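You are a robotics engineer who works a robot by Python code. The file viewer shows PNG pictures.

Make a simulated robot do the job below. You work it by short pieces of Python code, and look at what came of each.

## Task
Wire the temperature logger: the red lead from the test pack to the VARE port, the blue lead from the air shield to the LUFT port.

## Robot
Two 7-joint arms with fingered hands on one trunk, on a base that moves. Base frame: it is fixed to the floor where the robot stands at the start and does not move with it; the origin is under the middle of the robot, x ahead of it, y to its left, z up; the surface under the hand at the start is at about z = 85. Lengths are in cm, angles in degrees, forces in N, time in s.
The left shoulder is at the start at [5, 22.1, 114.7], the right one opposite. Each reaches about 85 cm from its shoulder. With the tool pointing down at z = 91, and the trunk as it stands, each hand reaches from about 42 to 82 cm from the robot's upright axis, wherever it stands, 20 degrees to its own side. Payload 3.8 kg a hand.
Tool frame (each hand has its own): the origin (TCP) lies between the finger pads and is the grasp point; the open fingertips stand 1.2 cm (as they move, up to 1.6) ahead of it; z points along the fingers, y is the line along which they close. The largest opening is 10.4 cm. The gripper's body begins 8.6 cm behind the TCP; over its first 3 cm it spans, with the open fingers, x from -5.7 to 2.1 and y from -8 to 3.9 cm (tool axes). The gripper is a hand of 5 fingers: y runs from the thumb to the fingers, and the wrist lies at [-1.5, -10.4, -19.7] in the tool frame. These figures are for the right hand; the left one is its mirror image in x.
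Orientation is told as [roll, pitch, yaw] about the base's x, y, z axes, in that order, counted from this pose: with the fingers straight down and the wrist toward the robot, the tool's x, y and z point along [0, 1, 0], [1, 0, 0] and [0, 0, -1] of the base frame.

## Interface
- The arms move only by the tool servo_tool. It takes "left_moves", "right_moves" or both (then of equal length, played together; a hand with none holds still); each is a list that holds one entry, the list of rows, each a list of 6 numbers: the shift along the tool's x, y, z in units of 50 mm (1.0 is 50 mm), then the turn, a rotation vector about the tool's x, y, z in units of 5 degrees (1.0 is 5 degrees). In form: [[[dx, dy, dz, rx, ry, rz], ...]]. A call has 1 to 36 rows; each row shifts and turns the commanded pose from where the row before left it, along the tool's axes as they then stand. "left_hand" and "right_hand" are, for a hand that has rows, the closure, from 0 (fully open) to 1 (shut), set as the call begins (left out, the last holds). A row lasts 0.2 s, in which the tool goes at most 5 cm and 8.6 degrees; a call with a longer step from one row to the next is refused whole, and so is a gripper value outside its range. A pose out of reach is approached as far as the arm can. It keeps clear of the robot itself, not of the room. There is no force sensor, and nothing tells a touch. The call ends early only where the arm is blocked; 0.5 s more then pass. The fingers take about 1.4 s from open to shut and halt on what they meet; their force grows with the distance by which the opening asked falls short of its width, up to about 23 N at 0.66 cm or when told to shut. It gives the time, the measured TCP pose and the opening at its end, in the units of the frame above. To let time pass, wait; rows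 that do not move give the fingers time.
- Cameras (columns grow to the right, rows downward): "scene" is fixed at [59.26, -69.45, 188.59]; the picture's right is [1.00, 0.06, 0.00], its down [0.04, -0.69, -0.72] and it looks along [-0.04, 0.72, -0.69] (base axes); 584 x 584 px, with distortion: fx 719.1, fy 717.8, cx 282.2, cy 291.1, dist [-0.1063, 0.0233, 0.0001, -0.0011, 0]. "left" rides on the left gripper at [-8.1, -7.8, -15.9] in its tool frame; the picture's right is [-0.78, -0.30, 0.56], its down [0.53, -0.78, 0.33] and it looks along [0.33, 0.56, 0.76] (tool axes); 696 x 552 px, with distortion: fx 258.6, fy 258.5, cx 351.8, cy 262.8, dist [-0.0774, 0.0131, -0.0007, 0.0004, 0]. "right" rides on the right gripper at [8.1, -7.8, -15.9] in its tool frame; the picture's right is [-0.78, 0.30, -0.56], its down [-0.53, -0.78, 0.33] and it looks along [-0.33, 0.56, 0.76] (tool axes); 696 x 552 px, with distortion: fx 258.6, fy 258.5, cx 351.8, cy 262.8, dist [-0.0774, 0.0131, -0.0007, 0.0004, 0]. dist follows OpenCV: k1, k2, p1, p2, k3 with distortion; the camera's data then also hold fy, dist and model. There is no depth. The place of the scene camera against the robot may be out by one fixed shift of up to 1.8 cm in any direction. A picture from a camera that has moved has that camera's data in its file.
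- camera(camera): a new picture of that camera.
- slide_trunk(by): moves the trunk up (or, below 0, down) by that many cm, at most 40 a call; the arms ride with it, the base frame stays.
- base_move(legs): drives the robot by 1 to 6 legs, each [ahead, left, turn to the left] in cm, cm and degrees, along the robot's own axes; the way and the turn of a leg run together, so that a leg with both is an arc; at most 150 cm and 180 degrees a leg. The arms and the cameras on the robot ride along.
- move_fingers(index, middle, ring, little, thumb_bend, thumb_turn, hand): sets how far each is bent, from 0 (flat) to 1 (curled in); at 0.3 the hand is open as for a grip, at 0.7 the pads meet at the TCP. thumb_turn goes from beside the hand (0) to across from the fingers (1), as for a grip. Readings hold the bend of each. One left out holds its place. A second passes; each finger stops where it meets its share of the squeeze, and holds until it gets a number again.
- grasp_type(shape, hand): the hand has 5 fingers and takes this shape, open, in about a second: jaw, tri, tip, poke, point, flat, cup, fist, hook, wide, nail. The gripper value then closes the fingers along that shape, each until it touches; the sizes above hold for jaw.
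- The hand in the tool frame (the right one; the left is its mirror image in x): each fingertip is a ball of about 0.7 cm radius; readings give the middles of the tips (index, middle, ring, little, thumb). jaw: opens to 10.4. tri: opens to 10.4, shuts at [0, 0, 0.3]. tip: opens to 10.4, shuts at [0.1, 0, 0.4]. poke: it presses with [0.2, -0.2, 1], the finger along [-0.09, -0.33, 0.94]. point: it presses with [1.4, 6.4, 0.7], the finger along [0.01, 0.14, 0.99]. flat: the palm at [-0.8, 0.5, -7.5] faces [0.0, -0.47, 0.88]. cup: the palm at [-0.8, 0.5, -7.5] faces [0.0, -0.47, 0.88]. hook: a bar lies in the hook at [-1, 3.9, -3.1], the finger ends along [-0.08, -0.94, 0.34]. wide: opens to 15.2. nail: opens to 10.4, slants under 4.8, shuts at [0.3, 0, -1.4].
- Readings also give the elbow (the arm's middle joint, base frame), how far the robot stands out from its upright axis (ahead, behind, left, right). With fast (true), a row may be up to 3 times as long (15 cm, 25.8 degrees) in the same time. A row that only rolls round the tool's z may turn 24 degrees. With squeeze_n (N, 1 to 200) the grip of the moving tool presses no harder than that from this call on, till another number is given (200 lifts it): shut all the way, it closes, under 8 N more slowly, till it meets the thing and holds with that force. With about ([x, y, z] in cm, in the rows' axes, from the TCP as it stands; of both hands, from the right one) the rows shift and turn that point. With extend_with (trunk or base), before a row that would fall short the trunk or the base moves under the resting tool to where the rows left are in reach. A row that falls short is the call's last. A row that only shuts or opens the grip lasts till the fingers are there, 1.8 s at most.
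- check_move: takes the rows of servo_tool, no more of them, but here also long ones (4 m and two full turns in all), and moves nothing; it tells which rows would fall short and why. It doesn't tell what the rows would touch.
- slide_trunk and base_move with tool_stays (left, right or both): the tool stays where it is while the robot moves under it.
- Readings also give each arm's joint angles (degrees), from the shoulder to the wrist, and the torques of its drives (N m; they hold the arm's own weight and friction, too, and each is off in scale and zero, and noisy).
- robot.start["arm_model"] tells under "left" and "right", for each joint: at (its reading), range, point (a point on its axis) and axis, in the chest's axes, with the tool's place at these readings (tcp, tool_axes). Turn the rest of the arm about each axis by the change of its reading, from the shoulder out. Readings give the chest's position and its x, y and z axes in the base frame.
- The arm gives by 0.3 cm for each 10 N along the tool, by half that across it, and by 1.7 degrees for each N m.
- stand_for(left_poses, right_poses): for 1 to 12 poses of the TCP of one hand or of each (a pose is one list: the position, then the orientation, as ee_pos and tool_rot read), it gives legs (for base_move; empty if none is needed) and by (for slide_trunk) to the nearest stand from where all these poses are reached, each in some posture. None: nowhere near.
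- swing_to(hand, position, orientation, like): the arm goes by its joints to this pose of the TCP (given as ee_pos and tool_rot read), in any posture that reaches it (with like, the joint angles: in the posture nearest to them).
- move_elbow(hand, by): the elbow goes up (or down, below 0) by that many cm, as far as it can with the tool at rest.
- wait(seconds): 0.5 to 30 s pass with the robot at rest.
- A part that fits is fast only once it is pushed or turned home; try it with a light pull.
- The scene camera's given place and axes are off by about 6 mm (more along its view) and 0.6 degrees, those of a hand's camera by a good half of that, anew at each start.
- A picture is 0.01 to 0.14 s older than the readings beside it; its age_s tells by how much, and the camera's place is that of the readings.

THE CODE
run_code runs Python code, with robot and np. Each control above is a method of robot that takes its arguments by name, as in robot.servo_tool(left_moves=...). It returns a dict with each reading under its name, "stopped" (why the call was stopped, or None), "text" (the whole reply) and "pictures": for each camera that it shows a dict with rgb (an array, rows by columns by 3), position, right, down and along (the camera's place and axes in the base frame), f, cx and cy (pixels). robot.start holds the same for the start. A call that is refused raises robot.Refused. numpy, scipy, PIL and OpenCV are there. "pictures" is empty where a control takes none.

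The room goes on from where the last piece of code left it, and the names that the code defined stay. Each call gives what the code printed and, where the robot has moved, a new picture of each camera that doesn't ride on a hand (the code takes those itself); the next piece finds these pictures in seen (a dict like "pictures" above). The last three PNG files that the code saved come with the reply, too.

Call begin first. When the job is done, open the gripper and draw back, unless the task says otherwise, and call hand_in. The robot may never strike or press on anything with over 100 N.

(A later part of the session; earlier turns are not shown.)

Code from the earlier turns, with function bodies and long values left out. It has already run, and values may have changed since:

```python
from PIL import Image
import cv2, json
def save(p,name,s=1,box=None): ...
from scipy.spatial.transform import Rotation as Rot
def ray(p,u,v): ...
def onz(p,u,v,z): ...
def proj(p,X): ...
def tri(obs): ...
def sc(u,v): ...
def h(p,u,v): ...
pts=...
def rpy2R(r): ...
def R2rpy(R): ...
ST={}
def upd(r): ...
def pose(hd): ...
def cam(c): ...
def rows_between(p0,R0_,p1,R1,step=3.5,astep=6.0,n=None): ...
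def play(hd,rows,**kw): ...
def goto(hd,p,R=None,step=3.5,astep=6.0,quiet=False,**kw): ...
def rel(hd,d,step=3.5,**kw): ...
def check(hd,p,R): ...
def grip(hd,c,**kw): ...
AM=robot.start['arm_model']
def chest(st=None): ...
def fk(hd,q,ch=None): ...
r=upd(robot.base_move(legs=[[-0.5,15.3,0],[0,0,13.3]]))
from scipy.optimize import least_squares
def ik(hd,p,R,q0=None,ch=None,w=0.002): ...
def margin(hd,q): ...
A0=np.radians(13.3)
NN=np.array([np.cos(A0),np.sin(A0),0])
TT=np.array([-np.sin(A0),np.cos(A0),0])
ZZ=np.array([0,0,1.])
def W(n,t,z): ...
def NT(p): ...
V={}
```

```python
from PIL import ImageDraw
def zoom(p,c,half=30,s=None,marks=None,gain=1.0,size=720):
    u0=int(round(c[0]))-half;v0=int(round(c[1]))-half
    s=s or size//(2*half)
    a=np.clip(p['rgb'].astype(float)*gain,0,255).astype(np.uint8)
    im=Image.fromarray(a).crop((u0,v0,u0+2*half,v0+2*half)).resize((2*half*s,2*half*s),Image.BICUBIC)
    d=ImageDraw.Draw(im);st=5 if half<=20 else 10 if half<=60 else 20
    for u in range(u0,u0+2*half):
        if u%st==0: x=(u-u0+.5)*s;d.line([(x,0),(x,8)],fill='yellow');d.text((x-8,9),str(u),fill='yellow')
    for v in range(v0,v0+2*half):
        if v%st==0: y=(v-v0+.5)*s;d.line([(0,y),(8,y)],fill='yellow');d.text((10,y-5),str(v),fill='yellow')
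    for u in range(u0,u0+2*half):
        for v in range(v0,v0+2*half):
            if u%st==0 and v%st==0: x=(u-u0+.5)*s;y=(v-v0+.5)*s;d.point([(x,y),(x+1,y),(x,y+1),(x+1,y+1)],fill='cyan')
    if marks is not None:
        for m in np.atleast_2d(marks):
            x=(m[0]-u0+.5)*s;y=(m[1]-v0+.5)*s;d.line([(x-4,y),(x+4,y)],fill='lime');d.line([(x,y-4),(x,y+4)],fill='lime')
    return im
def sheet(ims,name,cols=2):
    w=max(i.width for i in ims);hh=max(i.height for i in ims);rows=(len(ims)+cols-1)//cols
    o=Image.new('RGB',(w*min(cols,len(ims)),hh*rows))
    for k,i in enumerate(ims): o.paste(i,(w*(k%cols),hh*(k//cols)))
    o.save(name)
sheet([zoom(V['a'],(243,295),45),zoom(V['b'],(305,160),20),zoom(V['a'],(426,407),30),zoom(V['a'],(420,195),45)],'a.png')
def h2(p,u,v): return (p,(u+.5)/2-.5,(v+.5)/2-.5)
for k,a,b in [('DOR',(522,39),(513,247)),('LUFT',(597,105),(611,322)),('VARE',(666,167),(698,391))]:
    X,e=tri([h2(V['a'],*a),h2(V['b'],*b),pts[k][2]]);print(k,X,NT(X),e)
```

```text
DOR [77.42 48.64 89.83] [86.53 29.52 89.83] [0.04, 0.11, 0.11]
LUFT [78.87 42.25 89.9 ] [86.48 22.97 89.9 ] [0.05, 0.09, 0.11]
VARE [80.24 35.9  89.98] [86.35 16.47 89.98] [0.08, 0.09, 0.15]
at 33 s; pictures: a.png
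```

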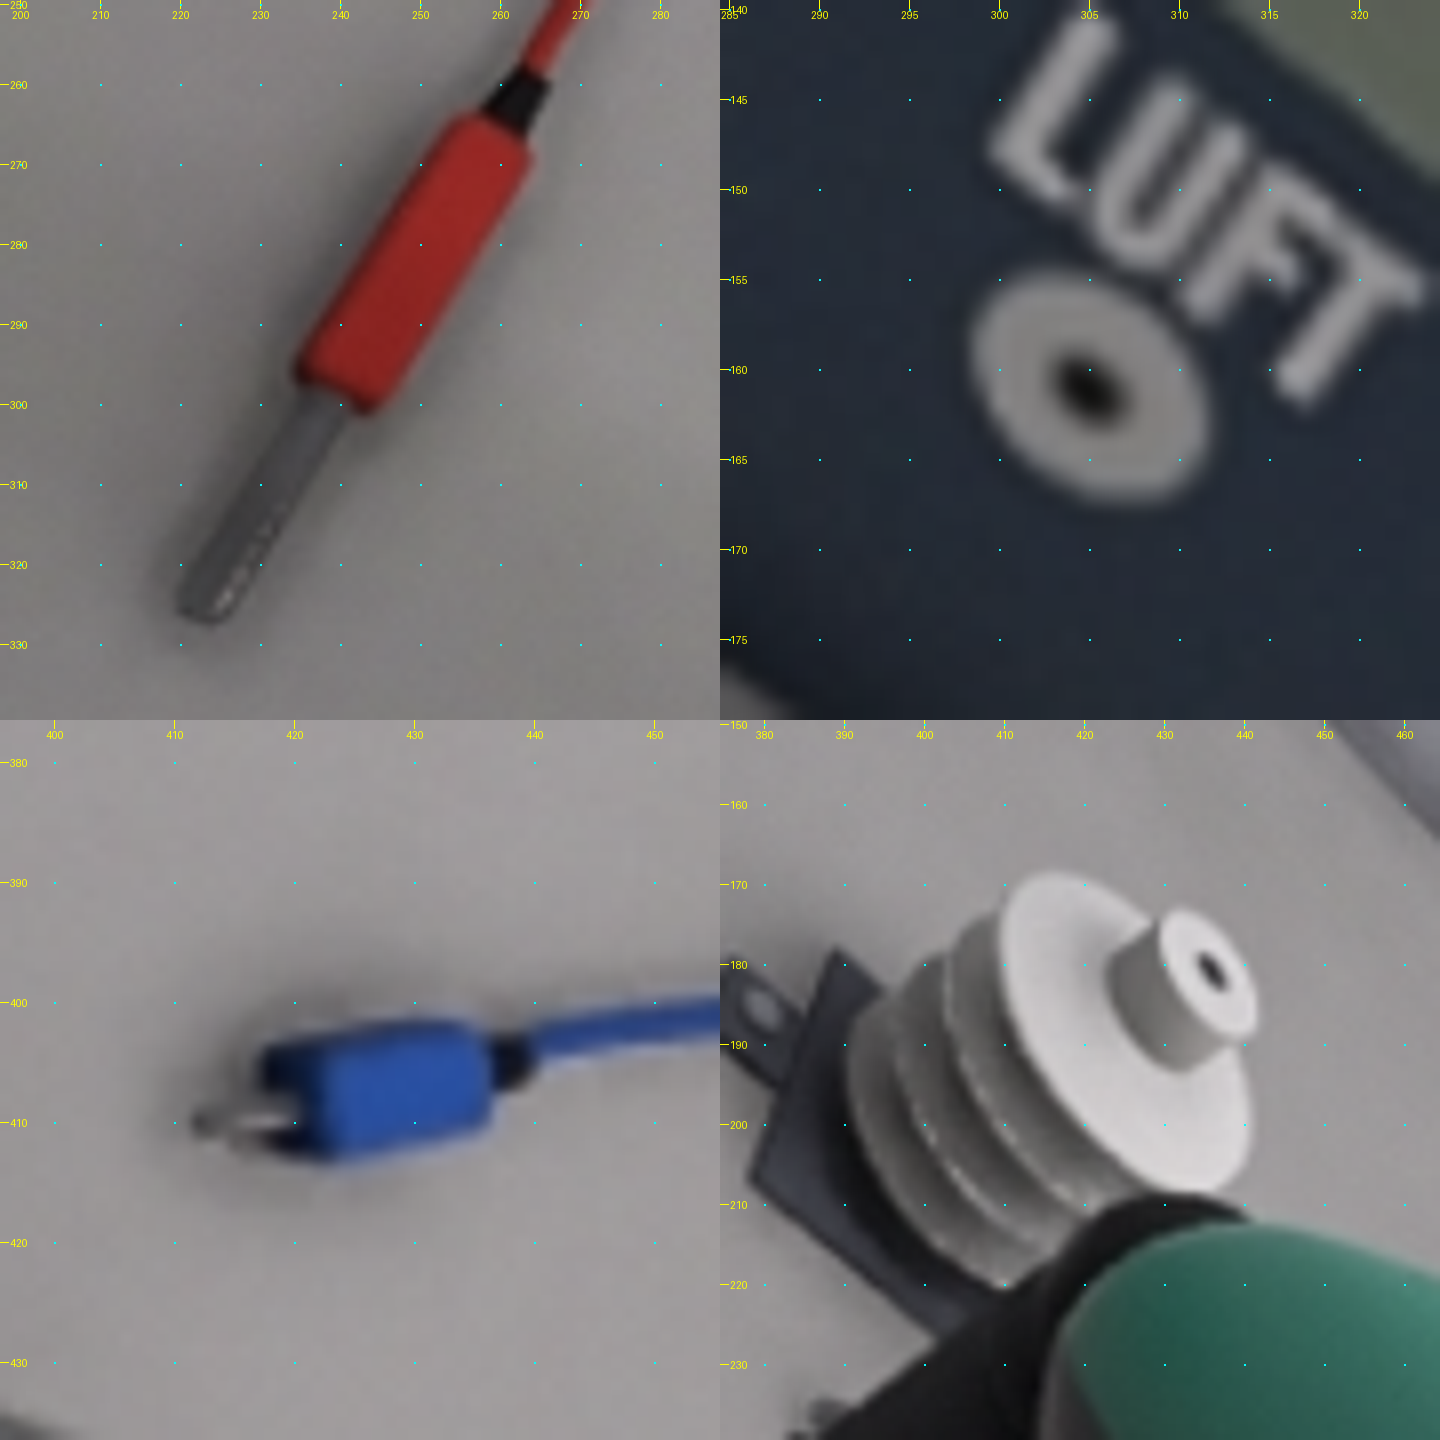

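```python
ZT=85.3
OBST={'table':([46,-33,70],[114,79,ZT]),'logger':([86.2,12.5,ZT],[94.5,33.5,97.5]),'pack':([76,42,ZT],[84,57,91]),'shield':([75.5,-8.5,ZT],[83.5,0,93.5]),'wall':([114,-200,0],[200,200,250])}
def hand_spheres(hd):
    S=[([0,2,0.3],0.8),([0,-2,0.3],0.8),([0,3.5,-2],1.1),([0,-3.5,-2],1.3),([0.3,4,-5],1.6),([0,-4,-5],2.2),([-1.2,2.5,-3.5],1.3),([-3,2.3,-4],1.3),([-4.4,2,-5],1.3),
       ([0,2,-8.5],2.4),([-3.4,2,-8.5],2.4),([-1.5,-1.5,-10],4),([-1.5,-5,-13.5],4.3),([-1.5,-10.4,-19.7],5.5),([8.3,-8.3,-16.8],3.0),([4.5,-8.5,-17],2.5)]
    C=np.array([s[0] for s in S],float);r=np.array([s[1] for s in S])
    if hd=='left': C[:,0]*=-1
    return C,r
def spheres(hd,p,R,q=None,ch=None):
    C,r=hand_spheres(hd);C=p+C@R.T
    if q is not None:
        _,_,P=fk(hd,q,ch)
        C=np.vstack([C,P[3]]+[P[3]+(P[5]-P[3])*f for f in(.25,.5,.75)]+[P[1]+(P[3]-P[1])*f for f in(.3,.6)]);r=np.r_[r,7,5,4,4,6,6]
    return C,r
def clear(hd,p,R,q=None,ch=None,skip=0):
    C,r=spheres(hd,p,R,q,ch);C=C[skip:];r=r[skip:];Cn=np.stack([C@NN,C@TT,C[:,2]],1);o={}
    for k,(lo,hi) in OBST.items():
        d=np.linalg.norm(np.maximum(0,np.maximum(np.array(lo)-Cn,Cn-np.array(hi))),axis=1)-r
        o[k]=(round(float(d.min()),1),int(d.argmin())+skip)
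    return o
def minclear(*a,**k): 
    o=clear(*a,**k);kk=min(o,key=lambda x:o[x][0]);return kk,o[kk]
def simpath(hd,p1,R1,p0=None,R0_=None,q=None,n=10,skip=0,ch=None):
    if p0 is None: p0,R0_=pose(hd)
    q=np.array(q if q is not None else ST[hd+'_joint angles'],float)
    rv=Rot.from_matrix(R0_.T@R1).as_rotvec();worst=('',(99,0));me=0
    for f in np.linspace(0,1,n+1)[1:]:
        p=p0+(p1-p0)*f;R=R0_@Rot.from_rotvec(rv*f).as_matrix()
        q,e=ik(hd,p,R,q,ch);me=max(me,e);c=minclear(hd,p,R,q,ch,skip=skip)
        if c[1][0]<worst[1][0]: worst=c
    return q,round(me,2),worst
def safe_goto(hd,p,R,minc=2.0,skip=0,**kw):
    p=np.array(p,float)
    q,e,w=simpath(hd,p,R,skip=skip)
    t=check(hd,p,R)
    if w[1][0]<minc or not t.startswith('every row is in reach'):
        print('NOT MOVED',e,w,t[:400]);return None
    return goto(hd,p,R,**kw)
CALR=[V['a'],V['b']]
for pn,rp in [((72,12,100),(0,-25,13.3)),((72,22,102),(0,-25,-20)),((72,8,100),(25,-20,20)),((70,4,99),(0,-10,45)),((66,14,98),(-20,-10,13))]:
    r=safe_goto('right',W(*pn),rpy2R(rp))
    if r: CALR.append(cam('right'))
sheet([Image.fromarray(p['rgb']) for p in CALR[2:]],'a.png',2)
```

```text
right at [67.36 28.15 99.98] [-0.1, -24.7, 13.3] err [ 0.05 -0.09 -0.02] 0.3 q [122.8, 17.5, -124.5, 86.3, -133.9, 50.5, -83.0] w 2.07
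right at [ 64.95  37.89 101.99] [0.1, -24.9, -20.2] err [-0.06 -0.08 -0.01] 0.2 q [106.2, -21.5, -109.2, 33.1, -129.3, 83.6, -87.2] w 2.07
right at [ 68.21  24.5  100.03] [24.8, -20.3, 19.9] err [-0.02  0.15  0.03] 0.4 q [102.2, 40.7, -99.2, 85.8, -118.7, 26.5, -116.4] w 2.07
right at [67.22 19.82 98.98] [0.0, -9.7, 45.0] err [ 0.02 -0.18 -0.02] 0.3 q [108.5, 39.3, -102.1, 80.5, -90.5, 40.1, -167.1] w 2.07
right at [60.95 28.67 98.11] [-19.8, -9.9, 13.1] err [-0.06 -0.14  0.11] 0.3 q [115.4, 7.9, -111.9, 78.9, -120.8, 77.4, -106.8] w 2.07
at 42 s; pictures: scene, a.png
```

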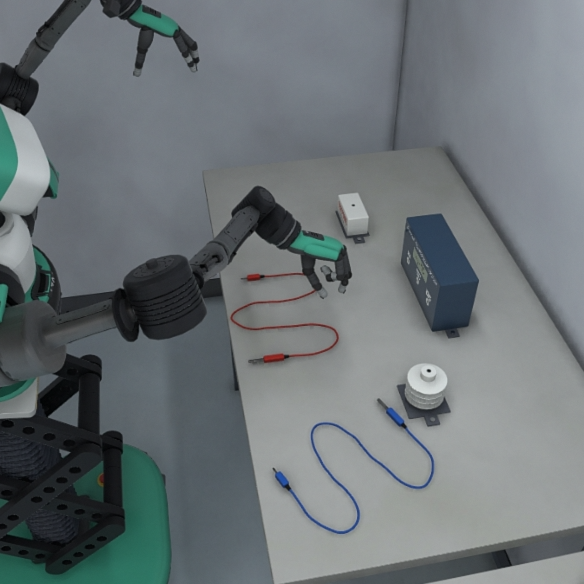

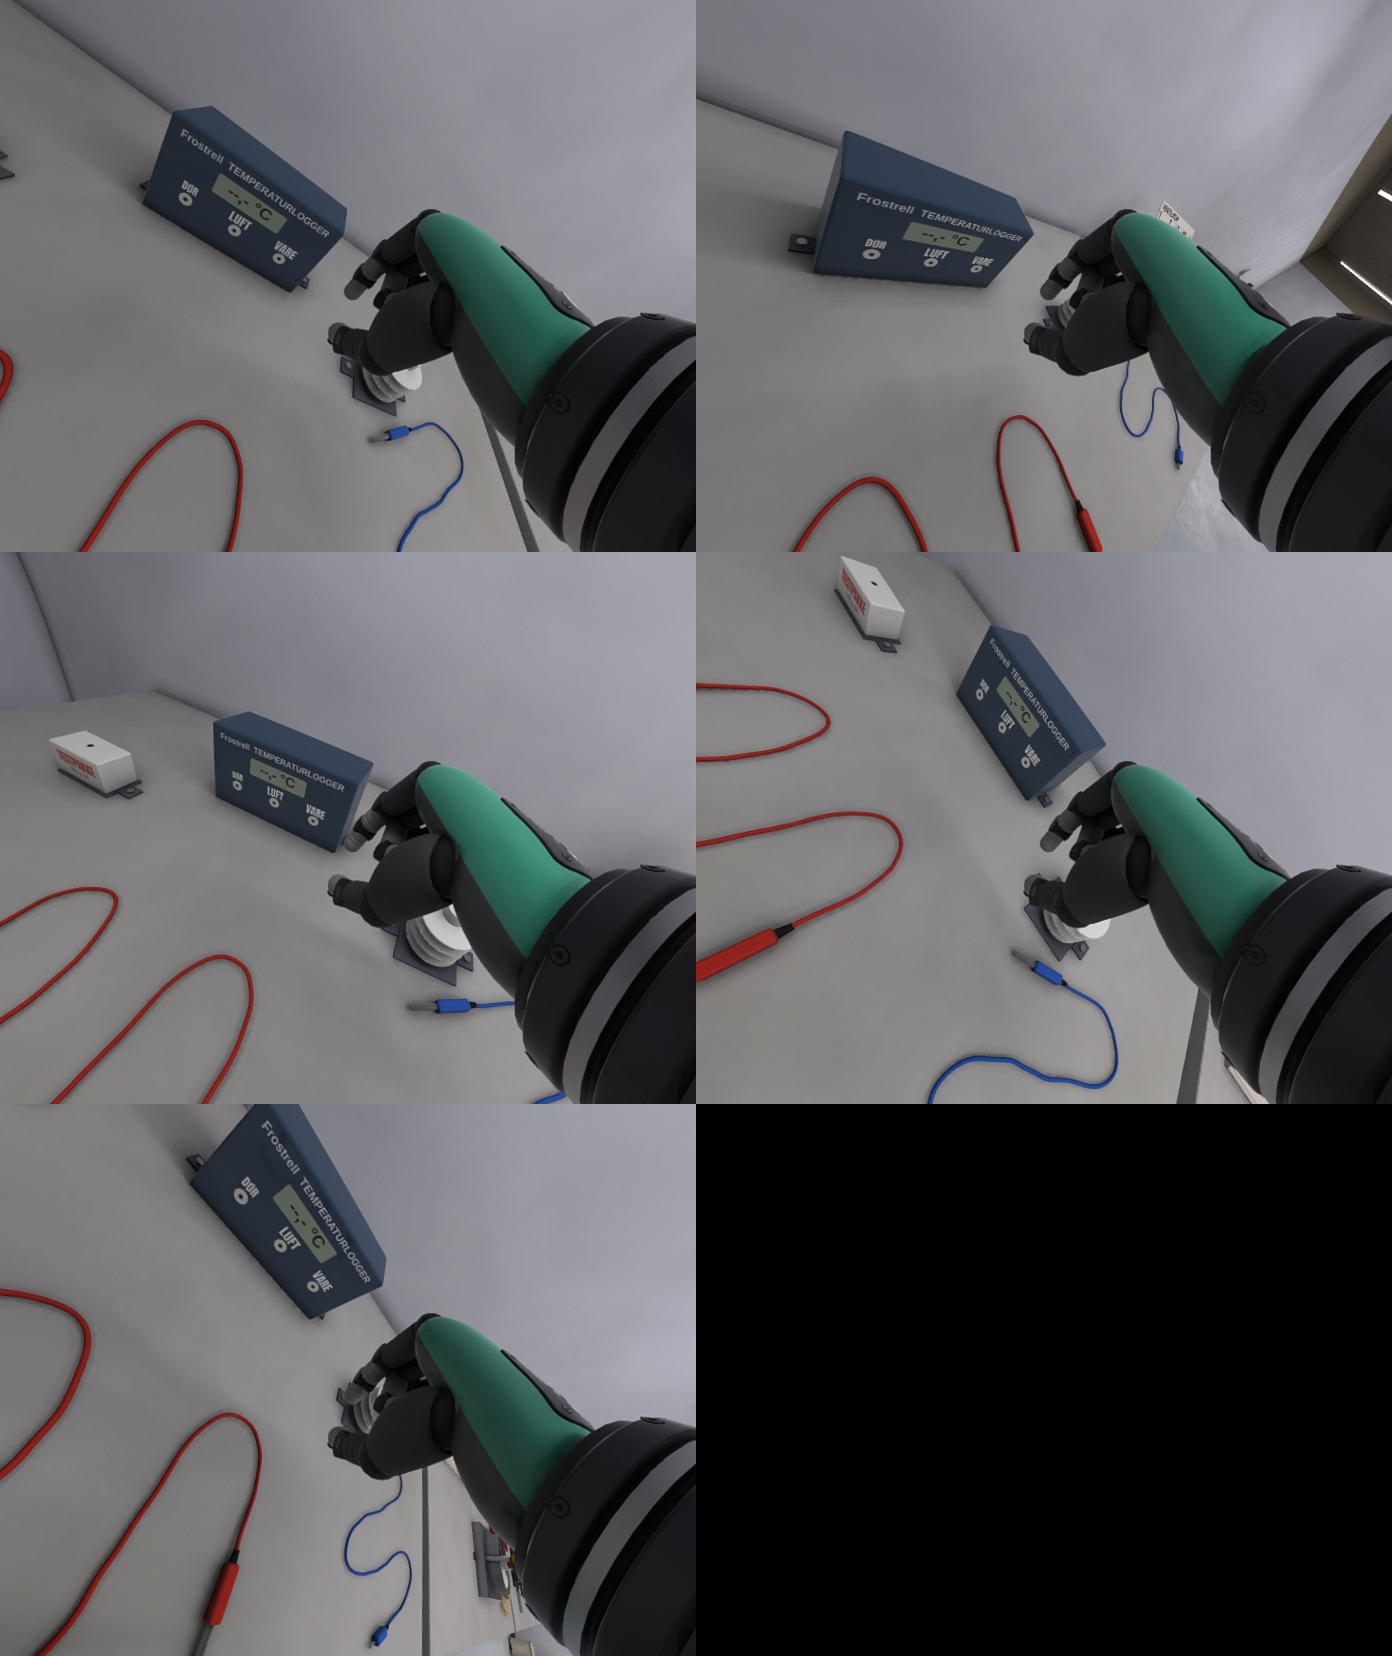

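```python
for pn,rp in [((70,-14,101),(0,-10,13.3)),((54,-22,97),(0,0,13.3))]:
    r=safe_goto('right',W(*pn),rpy2R(rp))
    if r: CALR.append(cam('right'))
CALL=[V['bl']]
upd(robot.grasp_type(shape='tip',hand='left'));grip('left',0.8)
for pn,rp in [((54,42,97),(0,0,13.3)),((70,32,98),(0,0,13.3)),((72,34,100),(0,-25,13.3)),((72,26,102),(0,-25,43)),((72,36,100),(-25,-20,6)),((68,38,99),(0,-10,-18)),((66,32,98),(20,-10,13)),((70,58,100),(0,-10,13))]:
    r=safe_goto('left',W(*pn),rpy2R(rp))
    if r: CALL.append(cam('left'))
sheet([Image.fromarray(p['rgb']) for p in CALR[7:]+CALL[1:]],'a.png',3)
```

```text
right at [ 71.44   2.72 101.05] [-0.1, -10.0, 13.2] err [0.1  0.24 0.05] 0.2 q [118.3, 54.0, -111.8, 86.8, -108.1, 47.1, -136.9] w 2.07
right at [57.44 -9.2  97.17] [0.2, 0.1, 13.2] err [-0.17 -0.21  0.17] 0.2 q [121.3, 85.9, -110.7, 113.5, -106.2, 59.3, -147.4] w 2.07
left at [42.7  53.47 96.77] [0.1, 0.0, 13.2] err [-0.19  0.17 -0.23] 0.1 q [52.3, 67.6, -35.8, 120.4, 56.4, -79.5, 42.2] w 1.88
left at [60.93 47.38 98.03] [0.1, 0.3, 13.3] err [0.17 0.13 0.03] 0.3 q [75.0, 29.0, -48.0, 78.0, 41.3, -82.5, 32.7] w 1.88
left at [ 62.24  49.4  100.32] [-0.5, -25.3, 13.8] err [-0.01 -0.25  0.32] 0.6 q [64.9, 40.2, -47.4, 96.0, 24.1, -62.9, 45.3] w 1.88
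left at [ 64.08  42.18 102.03] [0.1, -24.6, 43.0] err [-0.01  0.31  0.03] 0.4 q [74.9, 14.7, -55.8, 80.6, 0.0, -94.4, 67.9] w 1.88
left at [ 61.88  51.44 100.06] [-24.7, -20.3, 5.7] err [ 0.09 -0.16  0.06] 0.5 q [60.2, 43.0, -34.3, 82.2, 69.4, -49.6, 13.9] w 1.88
left at [57.32 52.61 99.08] [-0.2, -10.0, -17.8] err [-0.11 -0.01  0.08] 0.3 q [67.2, 46.1, -40.4, 84.9, 70.5, -65.6, -6.7] w 1.88
left at [56.69 46.29 97.96] [20.3, -10.3, 13.0] err [-0.18 -0.04 -0.04] 0.4 q [72.7, 33.2, -58.2, 97.8, 21.5, -91.4, 40.6] w 1.88
left at [54.97 72.68 99.94] [-0.1, -9.8, 12.8] err [ 0.19  0.13 -0.06] 0.3 q [69.3, 55.7, -38.9, 72.6, 61.7, -62.6, 5.4] w 1.88
at 66 s; pictures: scene
```

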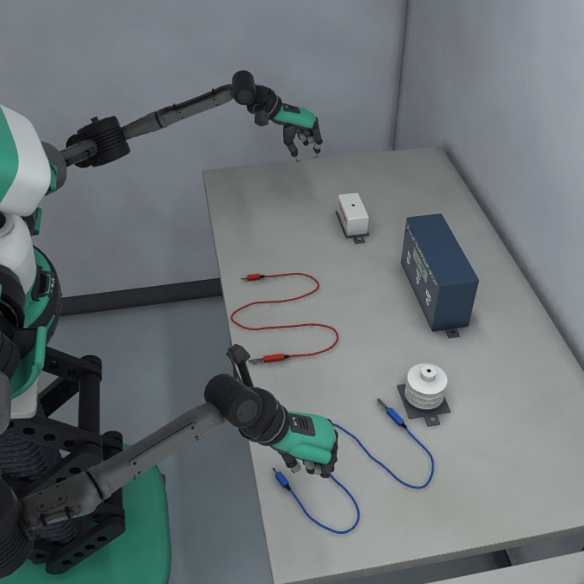

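```python
from scipy.ndimage import map_coordinates, gaussian_filter
CORR={'left':np.zeros(6),'right':np.zeros(6)}
def cc(p,c=None):
    nm=p.get('name')
    if nm not in CORR: return p
    c=CORR[nm] if c is None else c
    M=np.stack([p['right'],p['down'],p['along']],1); U,_,Vt=np.linalg.svd(M);M=U@Vt
    M2=M@Rot.from_rotvec(np.radians(c[3:])).as_matrix()
    q=dict(p);q['position']=np.array(p['position'])+M@c[:3];q['right'],q['down'],q['along']=M2.T;q['name']=nm+'_c'
    return q
def rect(p,X,e1,e2,half,res=0.03,col=False):
    g=np.arange(-half,half+1e-9,res);A,B=np.meshgrid(g,g)
    P=X+A.reshape(-1,1)*e1+B.reshape(-1,1)*e2;uv=proj(p,P)
    if col: return np.stack([map_coordinates(p['rgb'][:,:,k].astype(float),[uv[:,1],uv[:,0]],order=3,mode='nearest').reshape(A.shape) for k in range(3)],2),g
    return map_coordinates(p['rgb'].astype(float).mean(2),[uv[:,1],uv[:,0]],order=1,mode='nearest').reshape(A.shape),g
def find_ring(p,X,e1,e2,ro=0.8,ri=0.22,search=1.0,res=0.03,pad=0.2):
    I,g=rect(p,X,e1,e2,ro+pad+search,res)
    gt=np.arange(-(ro+pad),ro+pad+1e-9,res);A,B=np.meshgrid(gt,gt);rr=np.hypot(A,B)
    T=gaussian_filter(((rr<ro)&(rr>ri)).astype(float),0.08/res)
    m=cv2.matchTemplate(I.astype(np.float32),T.astype(np.float32),cv2.TM_CCOEFF_NORMED,mask=(rr<ro+pad).astype(np.float32))
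    m=np.nan_to_num(m,nan=-1,posinf=-1,neginf=-1)
    j,i=np.unravel_index(m.argmax(),m.shape)
    a=g[i]-gt[0];b=g[j]-gt[0]
    return proj(p,X+a*e1+b*e2),float(m.max()),(a,b)
PORT={'DOR':W(86.5,29.5,89.85),'LUFT':W(86.45,22.97,89.9),'VARE':W(86.35,16.47,89.95)}
OBS=[]
for p in CALR+CALL:
    s=p['name']
    for k,X in PORT.items():
        uv=proj(p,X)
        if (X-p['position'])@p['along']<3 or not(10<uv[0]<686 and 10<uv[1]<542): continue
        uv,sc_,ab=find_ring(p,X,TT,ZZ)
        s+=' %s %.2f (%.2f %.2f)'%(k,sc_,*ab)
        if sc_>0.8: OBS.append((p,k,uv))
    print(s)
sheet([Image.fromarray(p['rgb']) for p in CALR[7:]+CALL[1:5]],'a.png',2)
sheet([Image.fromarray(p['rgb']) for p in CALL[5:]],'b.png',2)
```

```text
right DOR 0.96 (0.05 0.02) LUFT 0.97 (0.02 -0.04) VARE 0.95 (-0.01 -0.07)
right DOR 0.95 (-0.04 -0.10) LUFT 0.95 (-0.07 -0.13) VARE 0.95 (-0.10 -0.10)
right DOR 0.94 (-0.04 -0.58) LUFT 0.95 (-0.13 -0.58) VARE 0.94 (-0.22 -0.58)
right DOR 0.96 (-0.01 -0.22) LUFT 0.95 (0.02 -0.22) VARE 0.94 (0.08 -0.19)
right DOR 0.96 (-0.25 -0.25) LUFT 0.95 (-0.34 -0.28) VARE 0.95 (-0.46 -0.28)
right DOR 0.96 (0.08 -0.07) LUFT 0.95 (-0.01 -0.07) VARE 0.95 (-0.10 -0.07)
right DOR 0.96 (-0.01 -0.13) LUFT 0.96 (-0.01 -0.16) VARE 0.96 (-0.01 -0.16)
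right LUFT 0.94 (0.47 -0.31) VARE 0.95 (0.32 -0.28)
right
left DOR 0.91 (-0.97 -0.67) LUFT 0.89 (-0.97 -0.70) VARE 0.86 (-0.97 -0.70)
left DOR 0.97 (-0.58 -0.58) LUFT 0.96 (-0.58 -0.61) VARE 0.96 (-0.58 -0.64)
left DOR 0.96 (-0.43 -0.46) LUFT 0.96 (-0.43 -0.49) VARE 0.95 (-0.43 -0.46)
left DOR 0.96 (-0.52 -0.52) LUFT 0.96 (-0.52 -0.58) VARE 0.95 (-0.52 -0.55)
left DOR 0.97 (-0.49 -0.55) LUFT 0.95 (-0.52 -0.58) VARE 0.95 (-0.55 -0.58)
left DOR 0.97 (-0.58 -0.43) LUFT 0.96 (-0.58 -0.43) VARE 0.95 (-0.55 -0.43)
left DOR 0.97 (-0.55 -0.55) LUFT 0.96 (-0.55 -0.58) VARE 0.95 (-0.52 -0.55)
left DOR 0.97 (-0.46 -0.52) LUFT 0.96 (-0.49 -0.55) VARE 0.95 (-0.52 -0.58)
left DOR 0.94 (-1.00 -0.58) LUFT 0.87 (-1.00 -0.61)
at 66 s; pictures: a.png, b.png
```

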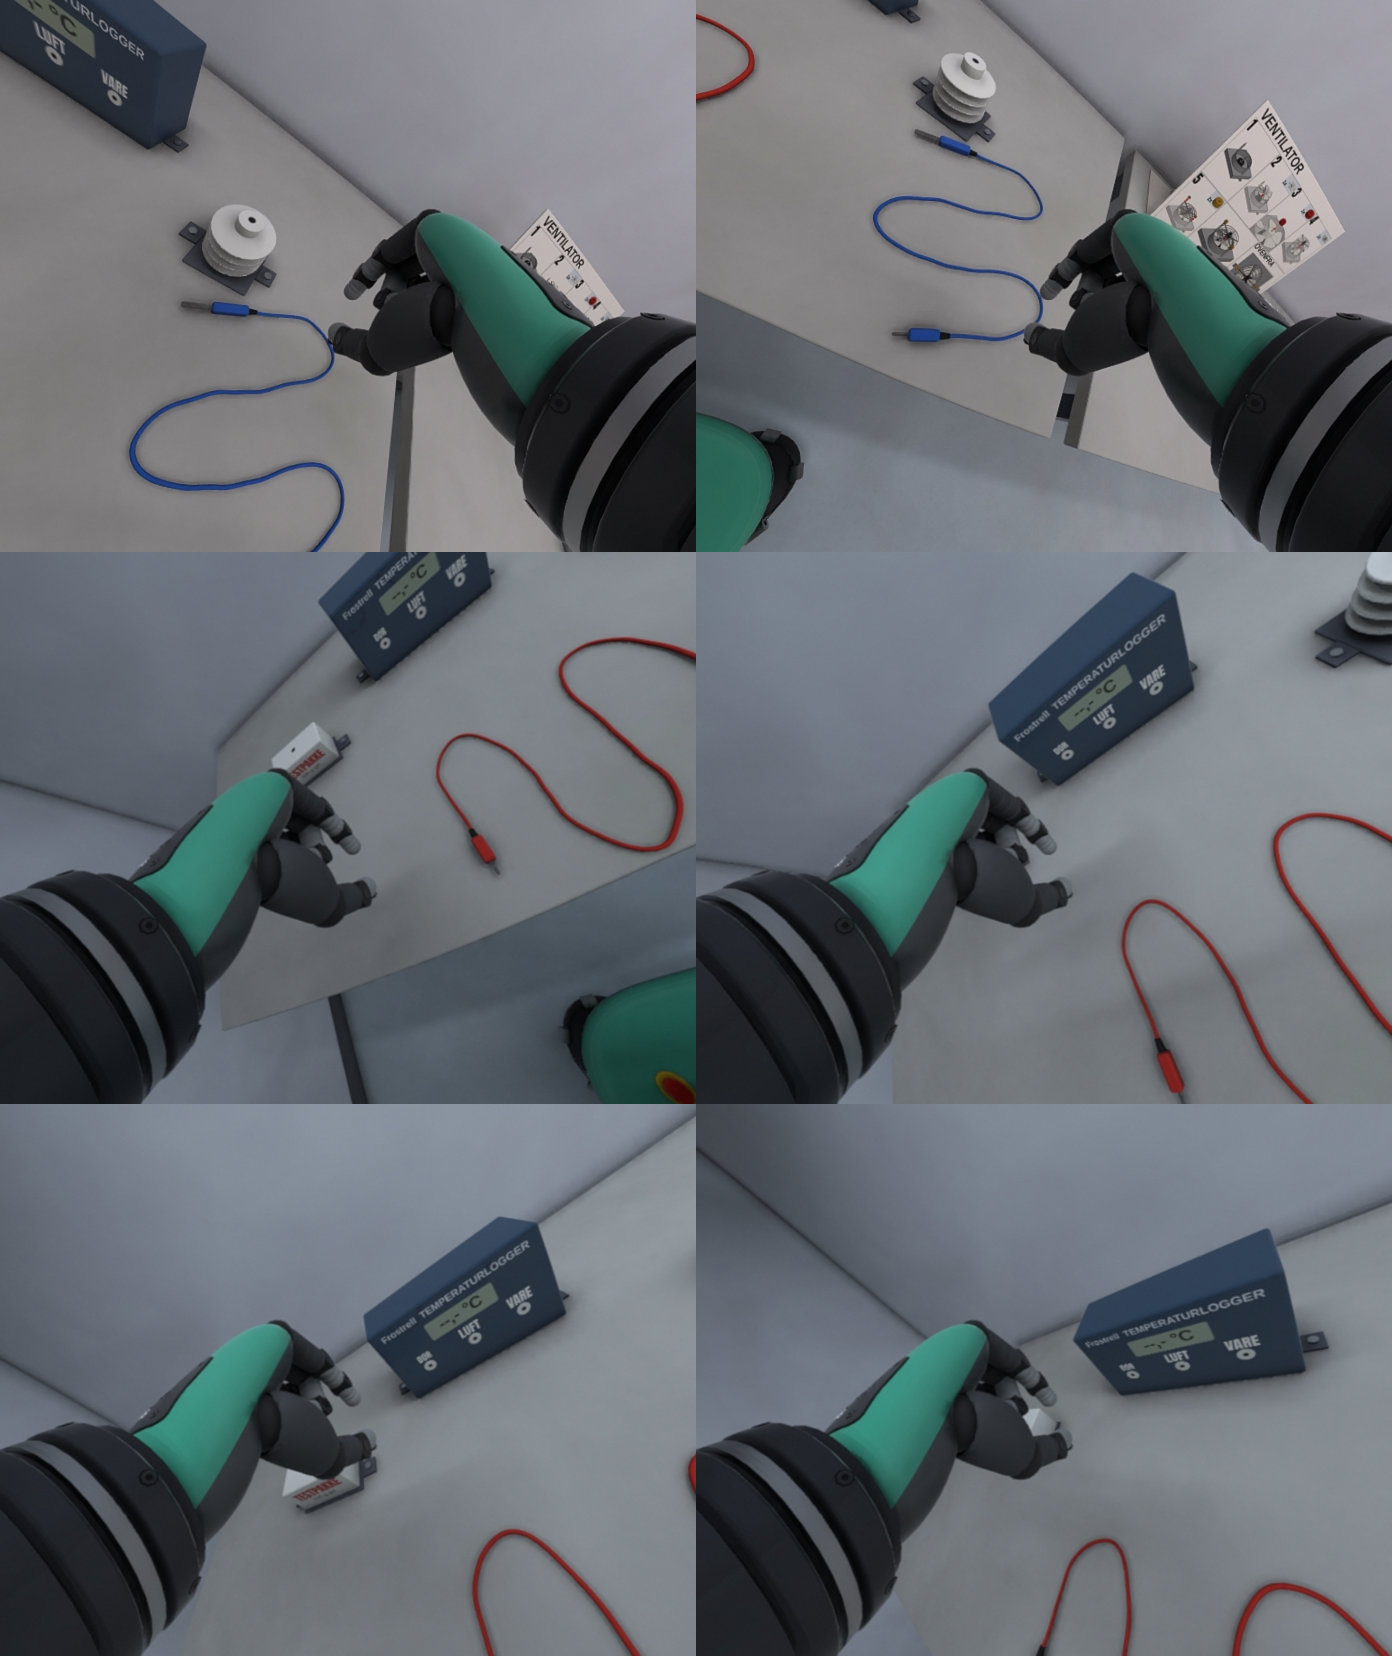

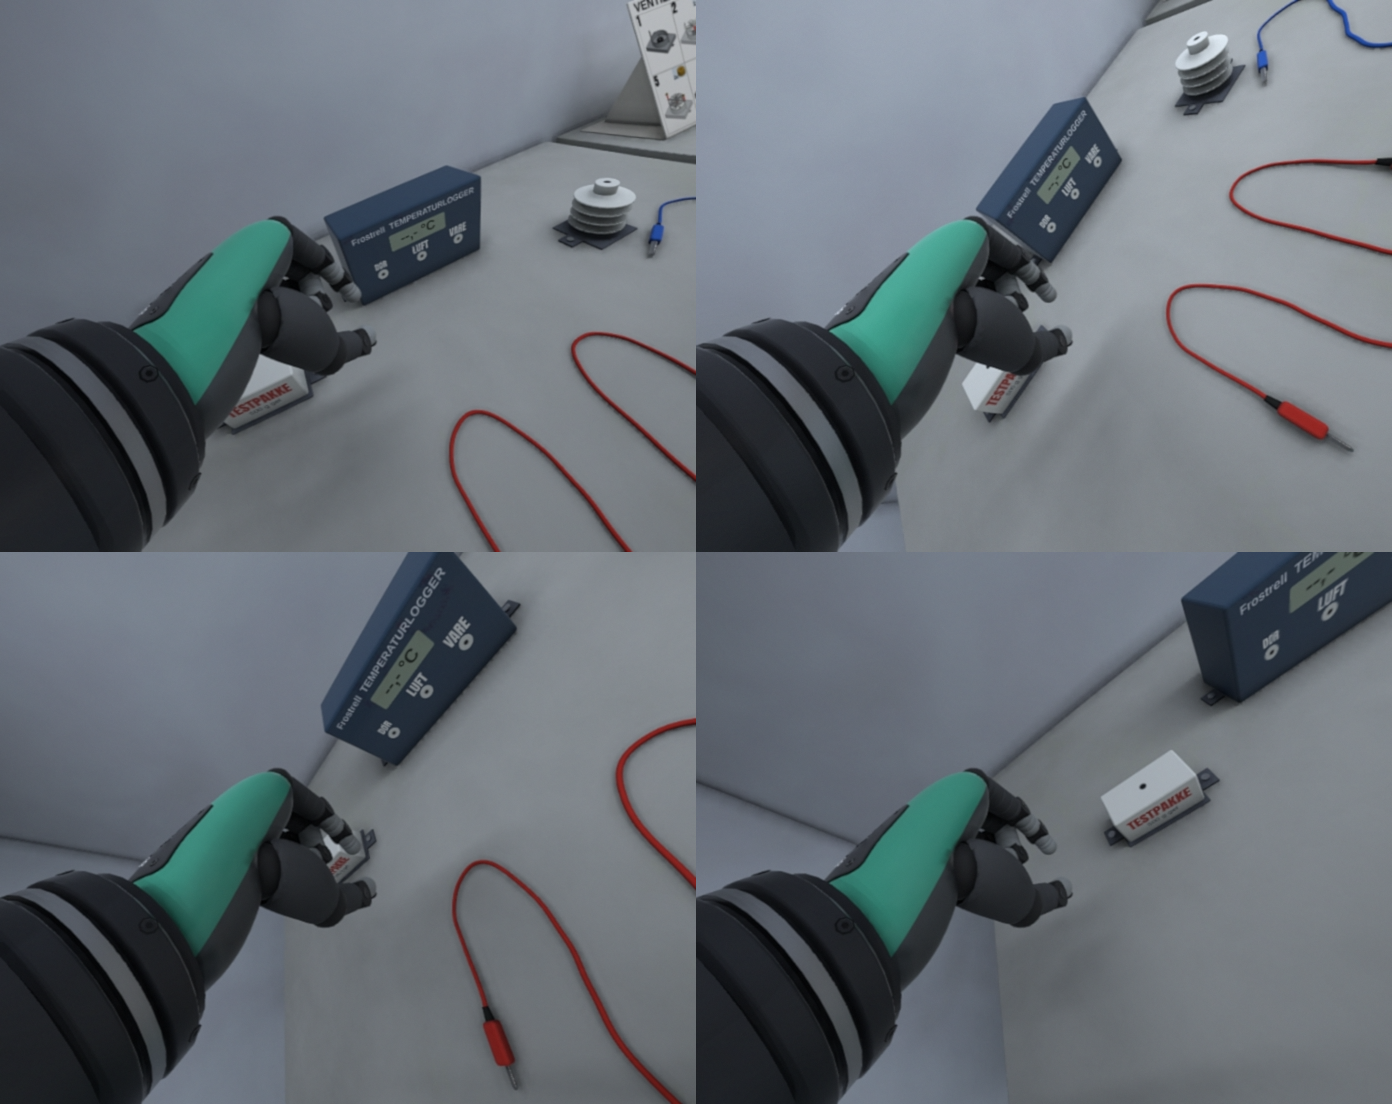

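```python
def find_hole(p,X,r=0.36,search=1.2,res=0.03,pad=0.4):
    I,g=rect(p,X,NN,TT,r+pad+search,res)
    gt=np.arange(-(r+pad),r+pad+1e-9,res);A,B=np.meshgrid(gt,gt);rr=np.hypot(A,B)
    T=gaussian_filter((rr>r).astype(float),0.1/res)
    m=cv2.matchTemplate(I.astype(np.float32),T.astype(np.float32),cv2.TM_CCOEFF_NORMED,mask=(rr<r+pad).astype(np.float32))
    m=np.nan_to_num(m,nan=-1,posinf=-1,neginf=-1)
    j,i=np.unravel_index(m.argmax(),m.shape);a=g[i]-gt[0];b=g[j]-gt[0]
    return proj(p,X+a*NN+b*TT),float(m.max()),(a,b)
def bundle(OBS,X0):
    ks=list(X0)
    def f(x):
        C={'left':x[:6],'right':x[6:12]};P=dict(zip(ks,x[12:].reshape(-1,3)))
        r=[proj(cc(p,C[p['name']]),P[k])-uv for p,k,uv in OBS]
        return np.r_[np.concatenate(r),x[:12]/0.4*0.4]
    s=least_squares(f,np.r_[CORR['left'],CORR['right'],np.concatenate([X0[k] for k in ks])],loss='soft_l1',f_scale=0.6)
    cov=np.linalg.inv(s.jac.T@s.jac)*np.mean(s.fun**2)
    return s.x[:6],s.x[6:12],dict(zip(ks,s.x[12:].reshape(-1,3))),s.fun[:-12].reshape(-1,2),np.sqrt(np.diag(cov))
cl,cr,P,res,sd=bundle([o for o in OBS if o[0] is not CALL[0] and o[0] is not CALL[-1]],PORT)
print(cl,cr,{k:NT(v) for k,v in P.items()},res.std(),sd)
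CORR['left'],CORR['right']=cl,cr;PORT=P
Xp,e=tri([(cc(CALR[4]),90,193),(cc(CALR[5]),177,31),(cc(CALL[-1]),447,234),(cc(CALL[1]),293,198)]);print(NT(Xp),e)
Xs,e=tri([(cc(CALR[0]),436,181),(cc(CALR[7]),251,219),(cc(CALR[8]),279,61),(cc(CALL[5]),607,183),(cc(CALL[6]),501,39)]);print(NT(Xs),e)
```

```text
[ 0.13  0.03  0.07  0.14 -0.36 -0.2 ] [-0.17  0.09  0.73 -0.05  0.23  0.14] {'DOR': array([86.52, 29.03, 89.49]), 'LUFT': array([86.49, 22.55, 89.5 ]), 'VARE': array([86.45, 16.07, 89.5 ])} 0.5087224352770642 [0.19 0.12 0.11 0.17 0.27 0.11 0.13 0.11 0.1  0.15 0.18 0.09 0.07 0.07
 0.09 0.07 0.07 0.08 0.07 0.08 0.08]
[79.54 49.43 90.49] [0.24, 0.17, 0.2, 0.26]
[79.41 -4.38 92.95] [0.03, 0.2, 0.17, 0.06, 0.09]
at 66 s; pictures: none, as the robot has not moved
```

```python
FEAT=dict(PORT);FEAT['pack']=Xp;FEAT['shield']=Xs
def detect(p,FEAT,verbose=False):
    o=[];q=cc(p)
    for k,X in FEAT.items():
        d=X-q['position']
        if d@q['along']<0.5*np.linalg.norm(d): continue
        uv=proj(q,X)
        if not(12<uv[0]<684 and 12<uv[1]<540): continue
        if k in PORT: uv,s,ab=find_ring(q,X,TT,ZZ,search=0.7);ok=s>0.9
        else: uv,s,ab=find_hole(q,X,search=0.6);ok=s>0.85
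        if verbose: print('  ',k,round(s,2),np.array(ab))
        if ok: o.append((p,k,uv))
    return o
OBS=sum([detect(p,FEAT) for p in CALR+CALL],[])
cl,cr,P,res,sd=bundle(OBS,FEAT)
print(cl,cr,{k:NT(v) for k,v in P.items()},res.std(),sd)
ALL=CALR+CALL
for i,p in enumerate(ALL):
    print(i,p['name'],[(k,r.round(1).tolist()) for (pp,k,uv),r in zip(OBS,res) if pp is p])
CORR['left'],CORR['right']=cl,cr;FEAT=P
# camera in tool frame
for p in ALL[:4]:
    st=p['st'];R=rpy2R(st['right_tool_rot']);print(R.T@(p['position']-np.array(st['right_ee_pos'])),np.round(R.T@p['along'],4).tolist())
```

```text
[ 0.06  0.01  0.29  0.05 -0.39 -0.08] [-0.09  0.    0.64 -0.05 -0.03  0.02] {'DOR': array([86.39, 29.18, 89.58]), 'LUFT': array([86.34, 22.72, 89.6 ]), 'VARE': array([86.43, 16.27, 89.51]), 'pack': array([79.41, 49.53, 90.58]), 'shield': array([79.58, -4.26, 92.93])} 0.6014944407511336 [0.12 0.11 0.09 0.13 0.15 0.09 0.13 0.12 0.1  0.16 0.17 0.09 0.07 0.07
 0.09 0.07 0.08 0.08 0.08 0.08 0.09 0.1  0.1  0.12 0.1  0.09 0.1 ]
0 right [('DOR', [0.5, -0.2]), ('LUFT', [0.3, -0.6]), ('VARE', [0.2, -0.4]), ('shield', [0.4, -0.3])]
1 right [('DOR', [0.2, 0.1]), ('LUFT', [0.2, 0.1]), ('VARE', [0.0, -0.1])]
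2 right [('DOR', [0.2, -1.6]), ('LUFT', [-0.0, -1.6]), ('VARE', [-0.0, -1.3])]
3 right [('DOR', [0.2, 1.2]), ('LUFT', [0.4, 1.1]), ('VARE', [0.4, 0.7])]
4 right [('DOR', [-1.2, -0.1]), ('LUFT', [-1.5, -0.2]), ('VARE', [-1.4, -0.1]), ('pack', [-1.3, -0.1])]
5 right [('DOR', [-0.1, 0.8]), ('LUFT', [-0.4, 0.6]), ('VARE', [-0.3, 0.7]), ('pack', [0.0, 1.2])]
6 right [('DOR', [-0.6, -0.2]), ('LUFT', [-0.4, 0.0]), ('VARE', [-0.5, -0.1])]
7 right [('LUFT', [0.3, 0.0]), ('VARE', [0.6, 0.2]), ('shield', [1.5, 0.2])]
8 right [('shield', [-0.4, -0.4])]
9 left [('DOR', [0.1, -0.1]), ('pack', [0.4, -0.4])]
10 left [('DOR', [-0.2, -1.3]), ('LUFT', [-0.1, -1.6]), ('VARE', [-0.4, -1.3]), ('pack', [0.0, -1.1])]
11 left [('DOR', [0.5, -0.2]), ('LUFT', [0.6, -0.3]), ('VARE', [0.3, -0.2])]
12 left [('DOR', [0.2, 0.1]), ('LUFT', [0.3, 0.0]), ('VARE', [0.3, 0.2])]
13 left [('DOR', [-0.1, -0.1]), ('LUFT', [-0.4, -0.1]), ('VARE', [-0.1, -0.4])]
14 left [('DOR', [0.0, 0.7]), ('LUFT', [0.4, 0.8]), ('VARE', [0.3, 1.0]), ('shield', [0.6, 0.9])]
15 left [('DOR', [0.0, 0.2]), ('LUFT', [0.2, 0.1]), ('VARE', [0.1, 0.5]), ('shield', [-0.2, 0.6])]
16 left [('DOR', [-0.0, -0.1]), ('LUFT', [-0.2, -0.0]), ('VARE', [-0.3, 0.1])]
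17 left [('DOR', [-0.8, 0.0]), ('LUFT', [-0.8, 0.2]), ('pack', [-0.5, 0.2])]
[  8.14  -7.82 -15.74] [-0.3349, 0.5535, 0.7626]
[  8.07  -7.76 -15.81] [-0.3343, 0.5532, 0.763]
[  7.92  -8.   -15.75] [-0.3343, 0.555, 0.7617]
[  8.11  -7.83 -15.77] [-0.3355, 0.5535, 0.7623]
at 66 s; pictures: none, as the robot has not moved
```

```python
def wait(s=0.5): return upd(robot.wait(seconds=s))
p=cam('left');wait();p2=cam('left');wait();p3=cam('left')
np.set_printoptions(precision=3)
for q in (CALL[-1],p,p2,p3):
    print(q['position'],q['along'],q['st']['left_ee_pos'],q['st']['left_tool_rot'],q['age_s'],[(k,uv.round(2).tolist()) for _,k,uv in detect(q,FEAT)])
goto('left',W(70,40,100),rpy2R([0,-15,13.3]))
for i in range(4):
    q=cam('left')
    print(q['position'],q['along'],q['st']['left_ee_pos'],q['st']['left_tool_rot'],q['age_s'],[(k,uv.round(2).tolist(),(proj(cc(q),FEAT[k])-uv).round(1).tolist()) for _,k,uv in detect(q,FEAT)][:2])
    wait()
np.set_printoptions(precision=2)
```

```text
[ 46.47  62.25 114.38] [ 0.587  0.474 -0.657] [54.97, 72.68, 99.94] [-0.1, -9.8, 12.8] 0.045 [('DOR', [575.18, 99.95]), ('LUFT', [633.18, 59.27]), ('pack', [446.46, 233.87])]
[ 46.47  62.25 114.38] [ 0.587  0.474 -0.657] [54.97, 72.68, 99.94] [-0.1, -9.8, 12.8] 0.045 [('DOR', [575.18, 99.95]), ('LUFT', [633.18, 59.27]), ('pack', [446.46, 233.87])]
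[ 46.53  62.47 114.22] [ 0.587  0.475 -0.656] [54.97, 72.67, 99.87] [-0.1, -9.8, 12.8] 0.022 [('DOR', [575.6, 99.72]), ('LUFT', [634.07, 58.71]), ('pack', [446.57, 234.1])]
[ 46.53  62.46 114.22] [ 0.587  0.475 -0.656] [54.97, 72.67, 99.87] [-0.1, -9.8, 12.8] 0.033 [('DOR', [575.48, 99.79]), ('LUFT', [633.91, 58.81]), ('pack', [446.47, 234.15])]
left at [58.97 54.98 99.96] [0.1, -15.1, 13.4] err [ 0.049 -0.051 -0.04 ] 0.2 q [67.4, 46.4, -45.3, 93.3, 39.9, -67.7, 35.1] w 1.88
[ 49.45  44.36 113.26] [ 0.636  0.496 -0.59 ] [58.97, 54.98, 99.96] [0.1, -15.1, 13.4] 0.032 [('DOR', [449.94, 203.89], [0.3, 0.2]), ('LUFT', [495.31, 173.19], [0.5, 0.0])]
[ 49.45  44.39 113.26] [ 0.636  0.496 -0.591] [58.97, 55.0, 99.95] [0.1, -15.0, 13.4] 0.043 [('DOR', [449.97, 203.69], [0.3, 0.2]), ('LUFT', [495.35, 172.99], [0.5, 0.0])]
[ 49.45  44.4  113.26] [ 0.636  0.496 -0.591] [58.96, 55.01, 99.95] [0.1, -15.0, 13.4] 0.021 [('DOR', [450.07, 203.61], [0.3, 0.2]), ('LUFT', [495.46, 172.9], [0.5, 0.0])]
[ 49.45  44.4  113.26] [ 0.636  0.496 -0.591] [58.96, 55.01, 99.95] [0.1, -15.0, 13.4] 0.031 [('DOR', [450.07, 203.61], [0.3, 0.2]), ('LUFT', [495.46, 172.9], [0.5, 0.0])]
at 71 s; pictures: scene
```

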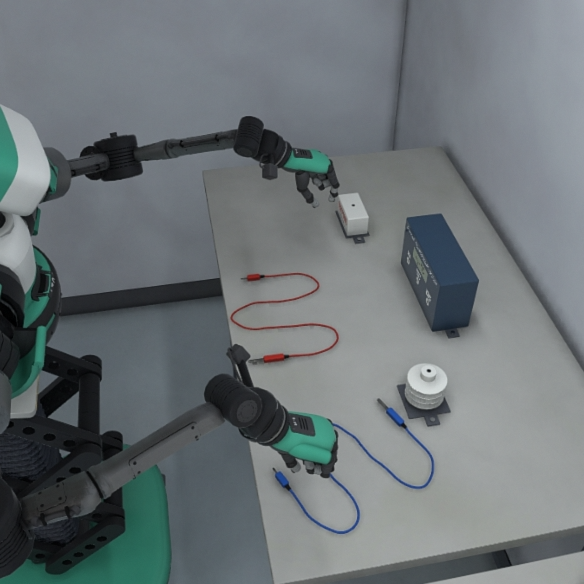

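```python
sheet([zoom(CALL[6],(612,422),50),zoom(CALL[7],(500,495),50),zoom(CALR[8],(222,335),36),zoom(CALR[7],(218,308),45)],'a.png')
sheet([zoom(CALR[6],(220,490),60),zoom(CALL[1],(485,300),36),zoom(CALR[4],(442,453),45),zoom(CALR[6],(380,532),20)],'b.png')
```

```text
at 71 s; pictures: a.png, b.png
```

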